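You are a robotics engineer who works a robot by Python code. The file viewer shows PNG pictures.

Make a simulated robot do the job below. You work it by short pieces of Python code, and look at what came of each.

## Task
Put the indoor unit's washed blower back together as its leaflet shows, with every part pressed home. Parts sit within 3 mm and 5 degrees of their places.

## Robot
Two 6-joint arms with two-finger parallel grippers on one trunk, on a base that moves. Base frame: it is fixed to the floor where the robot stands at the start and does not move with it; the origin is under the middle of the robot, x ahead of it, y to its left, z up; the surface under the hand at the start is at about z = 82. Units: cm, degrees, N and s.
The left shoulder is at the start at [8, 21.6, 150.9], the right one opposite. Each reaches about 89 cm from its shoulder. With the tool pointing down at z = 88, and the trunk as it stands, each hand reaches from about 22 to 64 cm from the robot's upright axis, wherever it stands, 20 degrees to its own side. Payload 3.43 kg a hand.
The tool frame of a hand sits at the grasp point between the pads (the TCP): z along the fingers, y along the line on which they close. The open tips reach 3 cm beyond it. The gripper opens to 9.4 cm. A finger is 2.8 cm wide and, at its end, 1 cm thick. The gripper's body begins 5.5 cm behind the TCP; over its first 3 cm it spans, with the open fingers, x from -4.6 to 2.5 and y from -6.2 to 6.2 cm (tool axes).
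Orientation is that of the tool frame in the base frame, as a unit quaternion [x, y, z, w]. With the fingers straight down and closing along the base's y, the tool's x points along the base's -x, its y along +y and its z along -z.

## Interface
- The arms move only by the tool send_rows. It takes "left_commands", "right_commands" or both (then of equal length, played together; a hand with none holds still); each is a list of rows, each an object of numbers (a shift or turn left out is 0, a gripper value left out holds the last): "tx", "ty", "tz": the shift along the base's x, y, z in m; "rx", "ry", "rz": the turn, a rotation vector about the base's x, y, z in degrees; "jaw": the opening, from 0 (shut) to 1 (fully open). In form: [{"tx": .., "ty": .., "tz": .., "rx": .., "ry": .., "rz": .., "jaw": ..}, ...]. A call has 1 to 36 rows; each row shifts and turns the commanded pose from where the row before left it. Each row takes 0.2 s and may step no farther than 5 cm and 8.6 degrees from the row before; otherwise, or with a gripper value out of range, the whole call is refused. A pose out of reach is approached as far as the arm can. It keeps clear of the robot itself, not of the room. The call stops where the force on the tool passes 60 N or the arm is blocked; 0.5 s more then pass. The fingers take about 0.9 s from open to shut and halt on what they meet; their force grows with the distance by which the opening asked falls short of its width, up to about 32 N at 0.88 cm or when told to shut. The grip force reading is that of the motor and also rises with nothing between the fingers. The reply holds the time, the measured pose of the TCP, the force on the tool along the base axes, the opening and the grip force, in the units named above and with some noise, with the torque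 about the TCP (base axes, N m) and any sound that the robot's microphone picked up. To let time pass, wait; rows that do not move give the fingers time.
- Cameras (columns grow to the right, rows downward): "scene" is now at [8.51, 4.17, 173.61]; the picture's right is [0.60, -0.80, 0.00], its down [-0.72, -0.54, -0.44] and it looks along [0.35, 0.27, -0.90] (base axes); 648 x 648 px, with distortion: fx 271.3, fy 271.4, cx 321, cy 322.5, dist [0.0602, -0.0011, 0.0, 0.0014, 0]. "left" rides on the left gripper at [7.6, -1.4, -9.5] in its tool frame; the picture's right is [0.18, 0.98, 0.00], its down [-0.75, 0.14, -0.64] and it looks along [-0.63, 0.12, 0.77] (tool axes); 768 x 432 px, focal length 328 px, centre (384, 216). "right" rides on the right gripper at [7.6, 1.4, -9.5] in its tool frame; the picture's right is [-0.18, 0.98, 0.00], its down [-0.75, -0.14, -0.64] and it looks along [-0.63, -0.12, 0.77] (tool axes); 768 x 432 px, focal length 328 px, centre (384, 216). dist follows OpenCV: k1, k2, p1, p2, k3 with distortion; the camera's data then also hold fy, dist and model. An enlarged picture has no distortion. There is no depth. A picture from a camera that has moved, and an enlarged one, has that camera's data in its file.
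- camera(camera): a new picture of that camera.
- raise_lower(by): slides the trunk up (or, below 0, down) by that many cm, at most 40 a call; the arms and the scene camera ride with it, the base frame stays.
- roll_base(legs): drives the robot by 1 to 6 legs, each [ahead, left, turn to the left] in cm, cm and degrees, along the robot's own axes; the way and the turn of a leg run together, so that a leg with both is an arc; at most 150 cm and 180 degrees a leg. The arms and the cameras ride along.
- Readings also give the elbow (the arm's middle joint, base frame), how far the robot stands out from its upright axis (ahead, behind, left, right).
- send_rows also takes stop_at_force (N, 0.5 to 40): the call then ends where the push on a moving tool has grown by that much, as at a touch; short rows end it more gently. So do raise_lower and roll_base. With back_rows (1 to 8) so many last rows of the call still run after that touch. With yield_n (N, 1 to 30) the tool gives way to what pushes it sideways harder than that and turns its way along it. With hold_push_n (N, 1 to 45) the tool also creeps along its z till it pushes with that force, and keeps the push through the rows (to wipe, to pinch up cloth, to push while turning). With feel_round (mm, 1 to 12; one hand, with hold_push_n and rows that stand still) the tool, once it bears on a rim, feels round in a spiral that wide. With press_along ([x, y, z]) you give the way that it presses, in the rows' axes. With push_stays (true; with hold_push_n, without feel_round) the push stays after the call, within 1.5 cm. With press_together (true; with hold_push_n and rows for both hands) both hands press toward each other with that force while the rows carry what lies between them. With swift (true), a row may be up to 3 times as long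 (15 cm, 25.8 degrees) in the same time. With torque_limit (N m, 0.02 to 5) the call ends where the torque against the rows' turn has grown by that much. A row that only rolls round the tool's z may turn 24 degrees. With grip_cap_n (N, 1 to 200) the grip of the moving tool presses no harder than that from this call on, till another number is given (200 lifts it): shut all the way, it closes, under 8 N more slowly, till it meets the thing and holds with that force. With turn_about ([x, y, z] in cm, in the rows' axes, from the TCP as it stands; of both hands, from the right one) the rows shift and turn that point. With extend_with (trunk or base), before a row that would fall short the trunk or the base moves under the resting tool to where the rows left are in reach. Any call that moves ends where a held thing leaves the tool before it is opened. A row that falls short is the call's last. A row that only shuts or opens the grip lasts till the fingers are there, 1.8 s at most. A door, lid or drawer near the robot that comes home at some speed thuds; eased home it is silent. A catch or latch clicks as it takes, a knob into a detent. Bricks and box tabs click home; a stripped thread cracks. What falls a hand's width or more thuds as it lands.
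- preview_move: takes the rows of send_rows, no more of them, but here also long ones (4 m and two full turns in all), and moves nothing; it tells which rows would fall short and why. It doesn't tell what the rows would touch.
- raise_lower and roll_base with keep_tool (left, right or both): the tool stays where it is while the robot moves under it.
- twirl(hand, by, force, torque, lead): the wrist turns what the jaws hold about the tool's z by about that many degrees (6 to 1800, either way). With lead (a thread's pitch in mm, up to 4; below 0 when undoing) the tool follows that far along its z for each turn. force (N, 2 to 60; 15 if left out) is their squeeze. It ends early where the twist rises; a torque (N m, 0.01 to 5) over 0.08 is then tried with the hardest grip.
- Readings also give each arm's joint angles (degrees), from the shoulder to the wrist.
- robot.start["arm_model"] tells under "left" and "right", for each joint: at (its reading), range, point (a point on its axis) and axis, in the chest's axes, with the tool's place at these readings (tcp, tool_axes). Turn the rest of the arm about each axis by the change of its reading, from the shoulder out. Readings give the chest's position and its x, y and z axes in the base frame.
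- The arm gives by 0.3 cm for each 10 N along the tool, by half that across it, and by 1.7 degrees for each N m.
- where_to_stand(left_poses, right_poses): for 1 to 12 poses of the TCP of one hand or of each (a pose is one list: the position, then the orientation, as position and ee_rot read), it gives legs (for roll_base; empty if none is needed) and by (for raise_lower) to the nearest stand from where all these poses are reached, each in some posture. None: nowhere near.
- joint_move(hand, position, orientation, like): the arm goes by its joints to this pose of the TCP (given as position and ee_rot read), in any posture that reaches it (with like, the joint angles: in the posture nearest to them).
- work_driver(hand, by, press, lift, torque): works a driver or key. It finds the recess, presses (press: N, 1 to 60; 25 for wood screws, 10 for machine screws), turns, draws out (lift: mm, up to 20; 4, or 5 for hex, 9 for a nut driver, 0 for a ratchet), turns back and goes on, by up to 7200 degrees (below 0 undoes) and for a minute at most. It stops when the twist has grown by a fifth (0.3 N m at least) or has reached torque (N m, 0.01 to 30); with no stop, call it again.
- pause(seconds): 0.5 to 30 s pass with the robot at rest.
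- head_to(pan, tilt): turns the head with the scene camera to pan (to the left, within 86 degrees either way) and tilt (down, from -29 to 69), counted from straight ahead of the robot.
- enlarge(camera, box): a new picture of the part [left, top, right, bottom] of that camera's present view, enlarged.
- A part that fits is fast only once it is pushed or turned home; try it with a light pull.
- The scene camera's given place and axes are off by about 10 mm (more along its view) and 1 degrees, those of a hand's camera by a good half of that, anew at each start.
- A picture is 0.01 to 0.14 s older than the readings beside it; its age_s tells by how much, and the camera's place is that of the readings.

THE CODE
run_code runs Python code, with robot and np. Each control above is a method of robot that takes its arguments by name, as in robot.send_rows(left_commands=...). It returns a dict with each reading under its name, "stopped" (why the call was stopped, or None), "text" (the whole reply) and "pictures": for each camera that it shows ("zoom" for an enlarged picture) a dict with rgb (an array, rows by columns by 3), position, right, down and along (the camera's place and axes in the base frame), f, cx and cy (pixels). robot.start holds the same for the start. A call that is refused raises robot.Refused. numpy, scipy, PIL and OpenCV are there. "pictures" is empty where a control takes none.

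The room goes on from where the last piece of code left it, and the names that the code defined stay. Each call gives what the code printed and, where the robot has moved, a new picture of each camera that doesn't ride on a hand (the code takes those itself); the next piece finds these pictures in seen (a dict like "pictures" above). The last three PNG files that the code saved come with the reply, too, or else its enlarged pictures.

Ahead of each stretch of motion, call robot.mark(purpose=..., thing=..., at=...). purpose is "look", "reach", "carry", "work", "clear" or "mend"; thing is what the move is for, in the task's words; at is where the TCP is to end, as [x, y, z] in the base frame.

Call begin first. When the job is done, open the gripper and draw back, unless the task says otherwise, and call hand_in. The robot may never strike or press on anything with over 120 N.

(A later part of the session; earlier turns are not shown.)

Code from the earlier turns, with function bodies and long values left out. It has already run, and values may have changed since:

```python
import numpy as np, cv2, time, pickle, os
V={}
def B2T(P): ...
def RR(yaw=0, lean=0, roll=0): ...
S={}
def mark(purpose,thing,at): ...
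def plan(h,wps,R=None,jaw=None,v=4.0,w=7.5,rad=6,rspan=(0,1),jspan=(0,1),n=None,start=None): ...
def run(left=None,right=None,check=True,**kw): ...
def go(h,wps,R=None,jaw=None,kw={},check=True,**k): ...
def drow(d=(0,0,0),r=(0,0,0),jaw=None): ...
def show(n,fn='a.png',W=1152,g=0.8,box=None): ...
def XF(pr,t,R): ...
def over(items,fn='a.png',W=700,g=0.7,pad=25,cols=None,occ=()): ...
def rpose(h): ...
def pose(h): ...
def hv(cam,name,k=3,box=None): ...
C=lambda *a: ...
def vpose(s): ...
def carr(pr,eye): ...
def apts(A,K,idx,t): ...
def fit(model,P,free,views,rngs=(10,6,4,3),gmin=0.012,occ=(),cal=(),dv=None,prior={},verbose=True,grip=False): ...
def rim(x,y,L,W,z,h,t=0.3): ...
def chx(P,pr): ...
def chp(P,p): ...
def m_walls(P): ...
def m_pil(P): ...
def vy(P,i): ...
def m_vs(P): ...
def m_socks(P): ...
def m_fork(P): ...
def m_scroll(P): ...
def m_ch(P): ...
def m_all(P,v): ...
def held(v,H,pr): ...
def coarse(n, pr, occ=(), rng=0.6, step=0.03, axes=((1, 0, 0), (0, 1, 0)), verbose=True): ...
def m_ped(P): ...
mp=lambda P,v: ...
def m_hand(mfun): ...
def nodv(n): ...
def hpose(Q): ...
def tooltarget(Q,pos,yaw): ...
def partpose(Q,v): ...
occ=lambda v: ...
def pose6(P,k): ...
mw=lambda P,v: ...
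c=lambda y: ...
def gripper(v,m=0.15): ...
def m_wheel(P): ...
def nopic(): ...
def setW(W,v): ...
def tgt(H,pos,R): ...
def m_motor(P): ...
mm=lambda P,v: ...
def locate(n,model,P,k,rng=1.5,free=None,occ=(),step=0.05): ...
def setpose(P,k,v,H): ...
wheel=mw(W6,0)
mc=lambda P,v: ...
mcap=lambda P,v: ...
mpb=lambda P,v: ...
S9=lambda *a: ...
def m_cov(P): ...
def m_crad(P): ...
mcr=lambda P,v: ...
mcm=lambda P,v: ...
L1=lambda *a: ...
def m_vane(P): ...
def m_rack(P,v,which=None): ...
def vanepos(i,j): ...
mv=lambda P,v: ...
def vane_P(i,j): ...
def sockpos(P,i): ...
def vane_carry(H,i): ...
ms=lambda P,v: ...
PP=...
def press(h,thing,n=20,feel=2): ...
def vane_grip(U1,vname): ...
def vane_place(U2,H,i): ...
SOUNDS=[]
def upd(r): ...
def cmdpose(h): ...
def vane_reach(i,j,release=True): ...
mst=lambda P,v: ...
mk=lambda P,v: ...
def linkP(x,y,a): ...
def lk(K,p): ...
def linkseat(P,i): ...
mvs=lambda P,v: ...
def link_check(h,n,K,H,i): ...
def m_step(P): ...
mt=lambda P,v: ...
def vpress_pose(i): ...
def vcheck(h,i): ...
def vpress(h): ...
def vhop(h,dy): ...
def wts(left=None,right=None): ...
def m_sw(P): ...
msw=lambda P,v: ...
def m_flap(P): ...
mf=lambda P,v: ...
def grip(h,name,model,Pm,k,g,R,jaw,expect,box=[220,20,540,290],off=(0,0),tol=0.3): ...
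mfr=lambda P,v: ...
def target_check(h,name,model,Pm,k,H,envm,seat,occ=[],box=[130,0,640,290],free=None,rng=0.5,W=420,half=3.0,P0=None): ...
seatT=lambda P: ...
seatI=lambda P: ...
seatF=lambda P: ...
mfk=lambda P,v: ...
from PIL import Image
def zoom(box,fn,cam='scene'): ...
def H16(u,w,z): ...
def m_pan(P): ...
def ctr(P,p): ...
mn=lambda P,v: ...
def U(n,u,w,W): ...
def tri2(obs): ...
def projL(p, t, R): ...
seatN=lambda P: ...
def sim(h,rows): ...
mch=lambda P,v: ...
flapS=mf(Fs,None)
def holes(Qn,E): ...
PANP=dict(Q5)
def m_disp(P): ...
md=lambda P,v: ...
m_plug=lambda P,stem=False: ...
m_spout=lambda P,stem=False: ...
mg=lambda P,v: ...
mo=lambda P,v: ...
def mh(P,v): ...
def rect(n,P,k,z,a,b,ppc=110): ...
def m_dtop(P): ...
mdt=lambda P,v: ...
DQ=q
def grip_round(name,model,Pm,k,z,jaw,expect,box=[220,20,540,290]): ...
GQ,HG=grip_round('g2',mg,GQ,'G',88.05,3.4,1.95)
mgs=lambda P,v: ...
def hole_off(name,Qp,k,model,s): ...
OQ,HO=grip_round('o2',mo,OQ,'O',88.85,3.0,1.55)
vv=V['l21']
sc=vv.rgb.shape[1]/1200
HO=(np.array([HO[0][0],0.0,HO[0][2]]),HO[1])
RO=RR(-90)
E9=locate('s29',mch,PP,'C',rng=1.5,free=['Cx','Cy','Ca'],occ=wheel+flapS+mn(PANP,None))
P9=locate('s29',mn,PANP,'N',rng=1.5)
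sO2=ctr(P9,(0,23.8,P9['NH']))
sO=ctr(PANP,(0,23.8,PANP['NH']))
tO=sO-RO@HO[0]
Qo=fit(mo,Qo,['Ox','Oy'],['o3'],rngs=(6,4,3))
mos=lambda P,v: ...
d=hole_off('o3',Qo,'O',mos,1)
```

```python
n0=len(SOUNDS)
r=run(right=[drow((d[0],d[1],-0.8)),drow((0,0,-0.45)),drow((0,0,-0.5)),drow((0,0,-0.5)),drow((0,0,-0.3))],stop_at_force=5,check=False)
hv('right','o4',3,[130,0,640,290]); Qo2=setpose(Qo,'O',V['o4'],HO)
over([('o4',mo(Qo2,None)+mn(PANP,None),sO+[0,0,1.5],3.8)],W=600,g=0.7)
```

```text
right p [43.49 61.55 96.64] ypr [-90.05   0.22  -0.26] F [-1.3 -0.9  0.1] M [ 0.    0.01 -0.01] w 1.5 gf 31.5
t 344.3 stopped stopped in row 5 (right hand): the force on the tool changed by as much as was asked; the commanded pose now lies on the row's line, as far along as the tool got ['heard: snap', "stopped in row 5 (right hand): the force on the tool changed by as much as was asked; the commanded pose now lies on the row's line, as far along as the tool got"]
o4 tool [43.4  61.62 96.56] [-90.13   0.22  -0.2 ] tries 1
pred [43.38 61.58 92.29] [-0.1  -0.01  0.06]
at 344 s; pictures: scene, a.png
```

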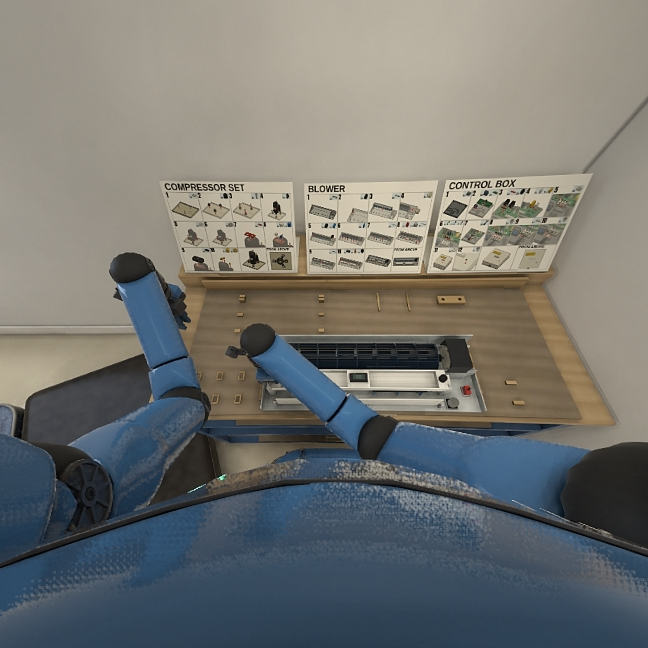

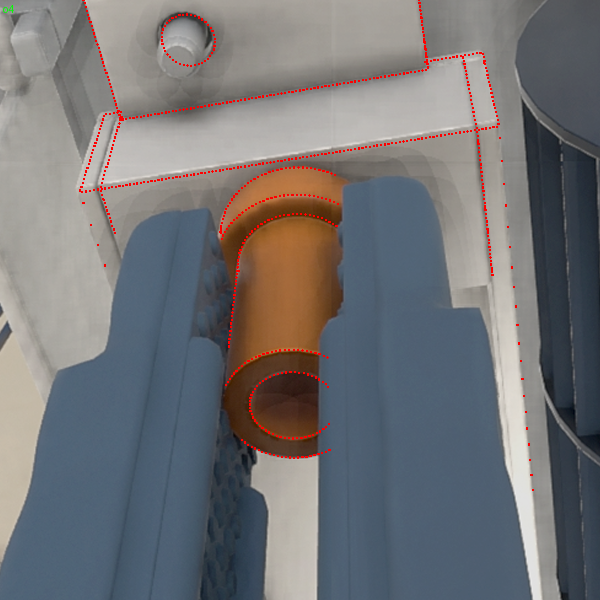

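```python
p=rpose('right')[0]; mark('work','spout',p-[0,0,0.1])
n0=len(SOUNDS)
r=run(right=[drow()]*5,hold_push_n=12,check=False)
F=B2T(S['right_force'])
fin=[62,0,105]
mark('clear','spout',fin)
r=run(right=[drow((F[0]*0.015,F[1]*0.015,F[2]*0.033)),drow(jaw=3.2),drow()],check=False)
print(SOUNDS[n0:]); assert not SOUNDS[n0:]
p=rpose('right')[0]
Rr=plan('right',[[p[0],p[1],102.3],[56,35,103.5],fin],RR(-90),9.4,rad=2,jspan=(0.3,0.8))
Lr=plan('left',[pose('left')[0]],None,9.4,n=len(Rr),jspan=(0.3,0.8)) if False else None
r=run(right=Rr,left=[drow(jaw=min(9.4,1.3+8.1*max(0,(i-4))/8)) for i in range(len(Rr))])
print(SOUNDS[n0:])
hv('scene','s30',6,[245,320,495,425]); show('s30',W=1500,g=0.8)
```

```text
right p [43.48 61.55 96.63] ypr [-90.05   0.15  -0.18] F [-1.  -2.8 12.2] M [-0.13  0.03 -0.02] w 1.5 gf 32.0
t 345.4 stopped None []
right p [43.56 61.56 96.56] ypr [-90.05   0.15  -0.18] F [0.7 1.2 0.1] M [ 0.01  0.03 -0.01] w 3.19 gf 0.0
t 346.3 stopped None []
[]
Traceback (most recent call last):
  File "code169", line 12, in <module>
    r=run(right=Rr,left=[drow(jaw=min(9.4,1.3+8.1*max(0,(i-4))/8)) for i in range(len(Rr))])
RuntimeError: right hand would fall short: row 5, 6, 7, 9, 11, 13, 15 (row 5: joint 5 at its end (1 is at the shoulder); short by 4.0 cm and 0.0 degrees; another posture of the arm reaches the last pose; with extend_with the robot looks for a place from which the rows are in reach)
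at 346 s; pictures: scene
```

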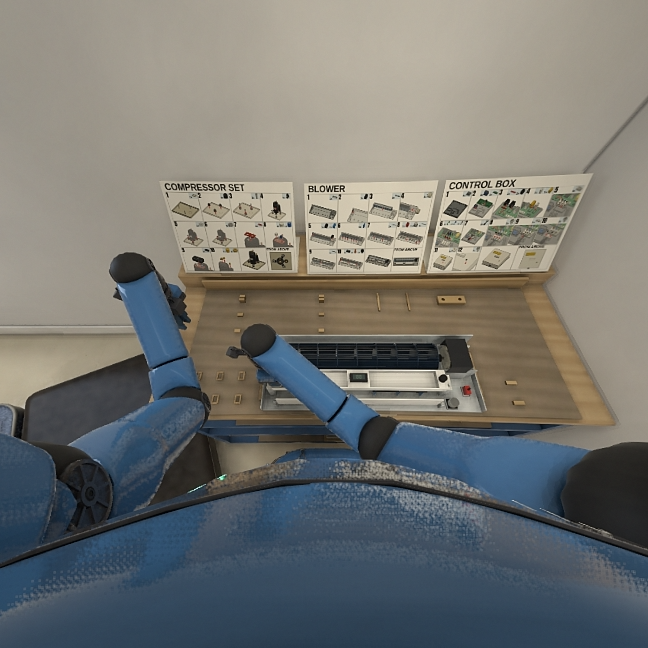

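```python
p=rpose('right')[0]; fin=[65,-2,105]
mark('clear','spout',fin)
Rr=plan('right',[[p[0],p[1],101.8],[64,42,103.5],fin],RR(-90),9.4,rad=2,jspan=(0.3,0.8))
r=run(right=Rr,left=[drow(jaw=min(9.4,1.3+8.1*max(0,(i-4))/8)) for i in range(len(Rr))])
print(SOUNDS[n0:])
hv('scene','s30',6,[245,320,495,425]); show('s30',W=1500,g=0.8)
```

```text
left p [ 57.59  88.41 103.06] ypr [-104.81    0.16    0.17] F [-0.2 -1.1 -0.5] M [-0.02  0.    0.  ] w 9.38 gf 0.0
right p [ 65.1   -2.04 104.97] ypr [-89.89  -0.02  -0.16] F [ 0.4 -0.4  0.7] M [-0.03  0.01 -0.01] w 9.41 gf 0.1
t 351.1 stopped None []
[]
at 351 s; pictures: scene, a.png
```

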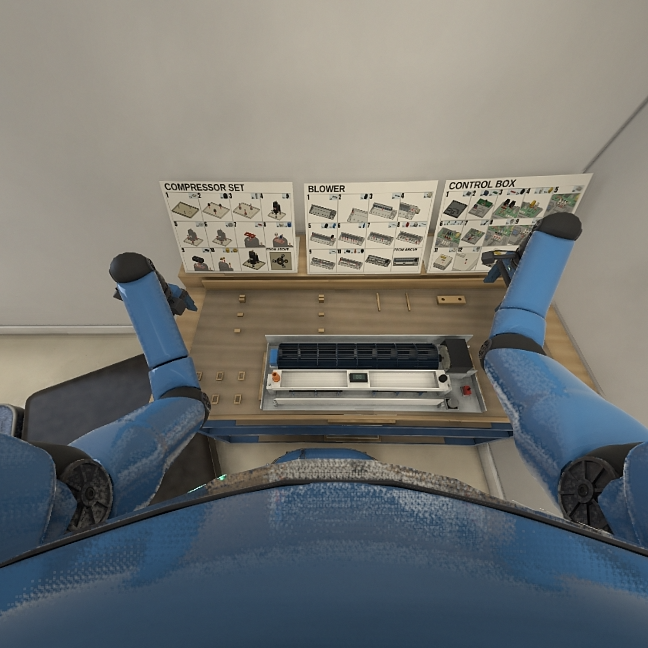

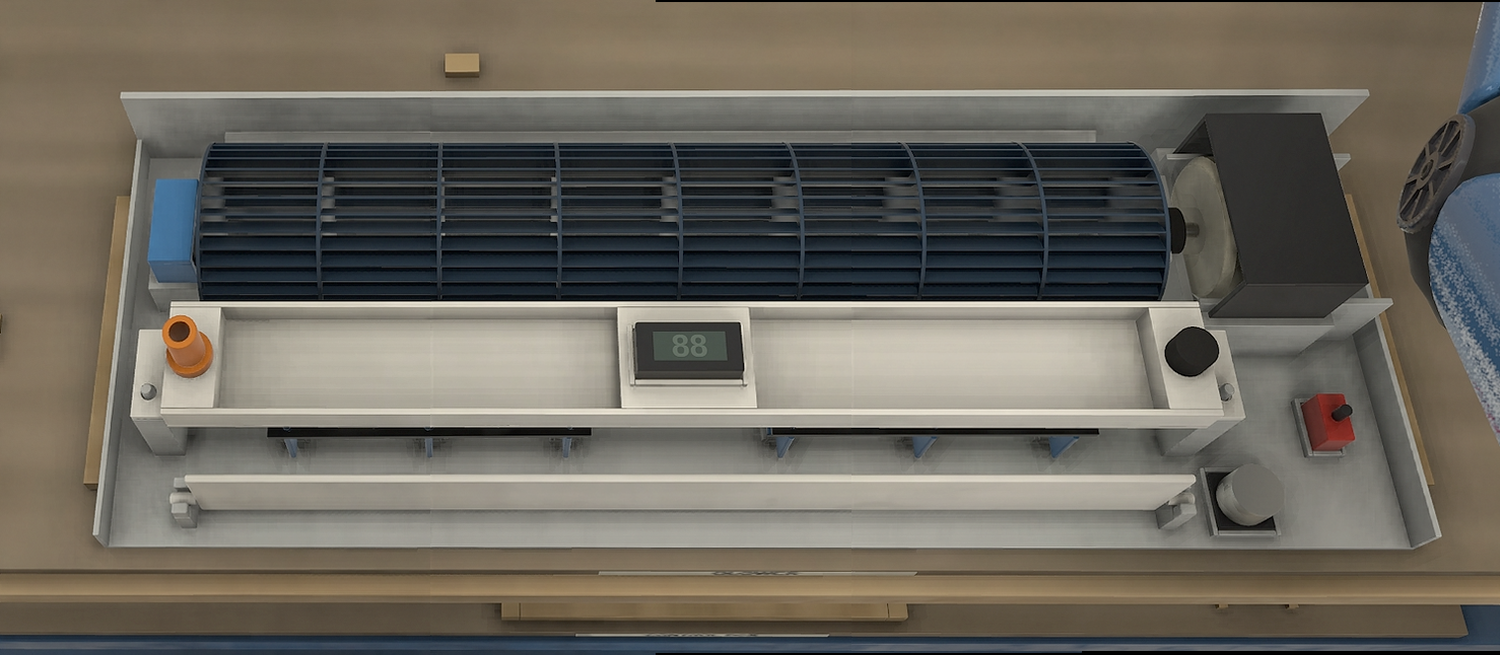

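```python
print(SOUNDS)
E0=fit(mch,E9,['Cx','Cy','Ca'],['s30'],rngs=(4,3,2),occ=wheel+flapS+mn(PANP,None))
Pf=fit(mn,PANP,['Nx','Ny','Na'],['s30'],rngs=(4,3,2)); holes(Pf,E0)
for nm,model,P0,k,loc in (('spout',mo,OQ,'O',(0,23.8)),('plug',mg,GQ,'G',(0,-23.8)),('display',md,DQ,'D',(0,0))):
    c=ctr(Pf,(*loc,Pf['NH'])); q=dict(P0); q.update({k+'x':c[0],k+'y':c[1],k+'z':c[2],k+'a':Pf['Na'],k+'pa':0,k+'ra':0})
    q=fit(model,q,[k+'x',k+'y']+([k+'a'] if k=='D' else []),['s30'],rngs=(4,3,2),verbose=False); print(nm,'off',np.round([q[k+'x']-c[0],q[k+'y']-c[1]],2),round(q[k+'a']-Pf['Na'],1))
z=zoom([385,246,425,274],'b.png'); im=Image.open('b.png').crop((0,200,648,480)).resize((1500,648),Image.BICUBIC); im.save('b.png')
z=zoom([356,246,396,274],'c.png'); im=Image.open('c.png').crop((0,150,648,520)).resize((1400,800),Image.BICUBIC); im.save('c.png')
```

```text
[(170.7, 'heard: snap'), (179.7, 'heard: snap'), (197.7, 'heard: pop, pop'), (199.1, 'heard: pop'), (206.5, 'heard: snap'), (215.2, 'heard: snap'), (218.4, 'heard: snap'), (234.7, 'heard: snap'), (250.0, 'heard: snap'), (270.9, 'heard: snap'), (288.1, 'heard: snap'), (308.9, 'heard: snap'), (326.8, 'heard: snap'), (344.3, 'heard: snap')]
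Cx=-0.01 Cy=0.08 Ca=-0.43(0.03)
  s30:n1943 med0.26
Nx=43.23 Ny=37.84 Na=-0.56(0.05)
  s30:n1330 med0.33
  end 1 to go [-0.02  0.   -0.  ]
  end -1 to go [ 0.11 -0.04 -0.  ]
spout off [-0.02 -0.03] 0.0
plug off [ 0.05 -0.  ] 0.0
display off [ 0.04 -0.  ] 0.0
(648, 648, 3)
(648, 648, 3)
at 351 s; pictures: b.png, c.png
```

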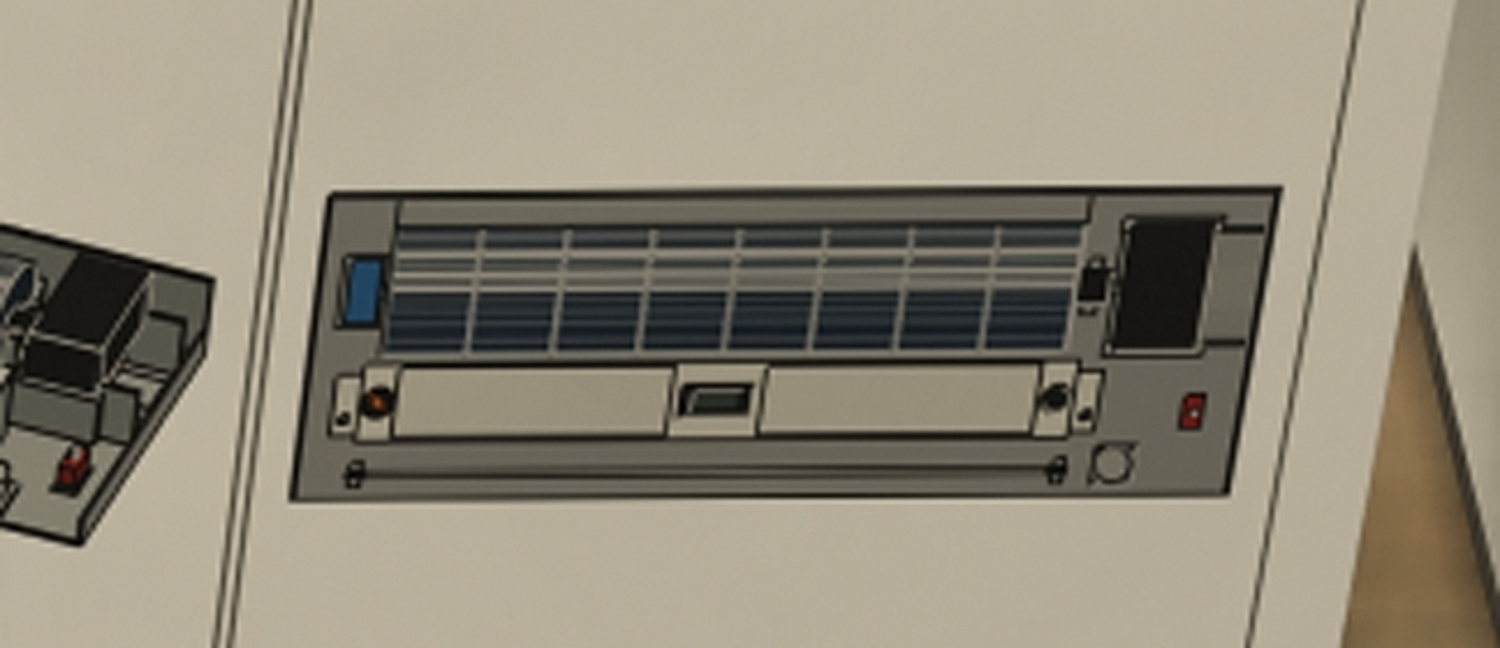

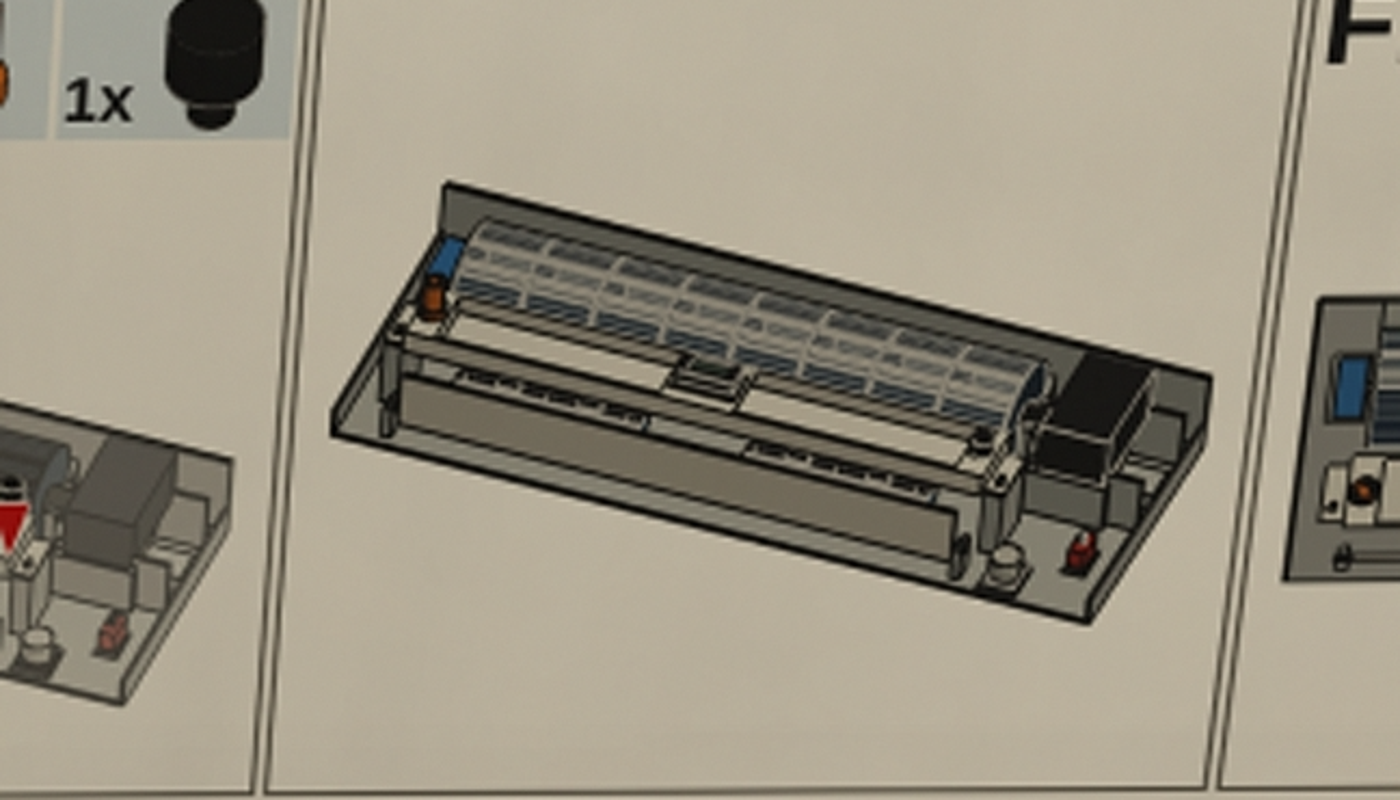

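Request:
hand_in()

```text
Handed in.
```

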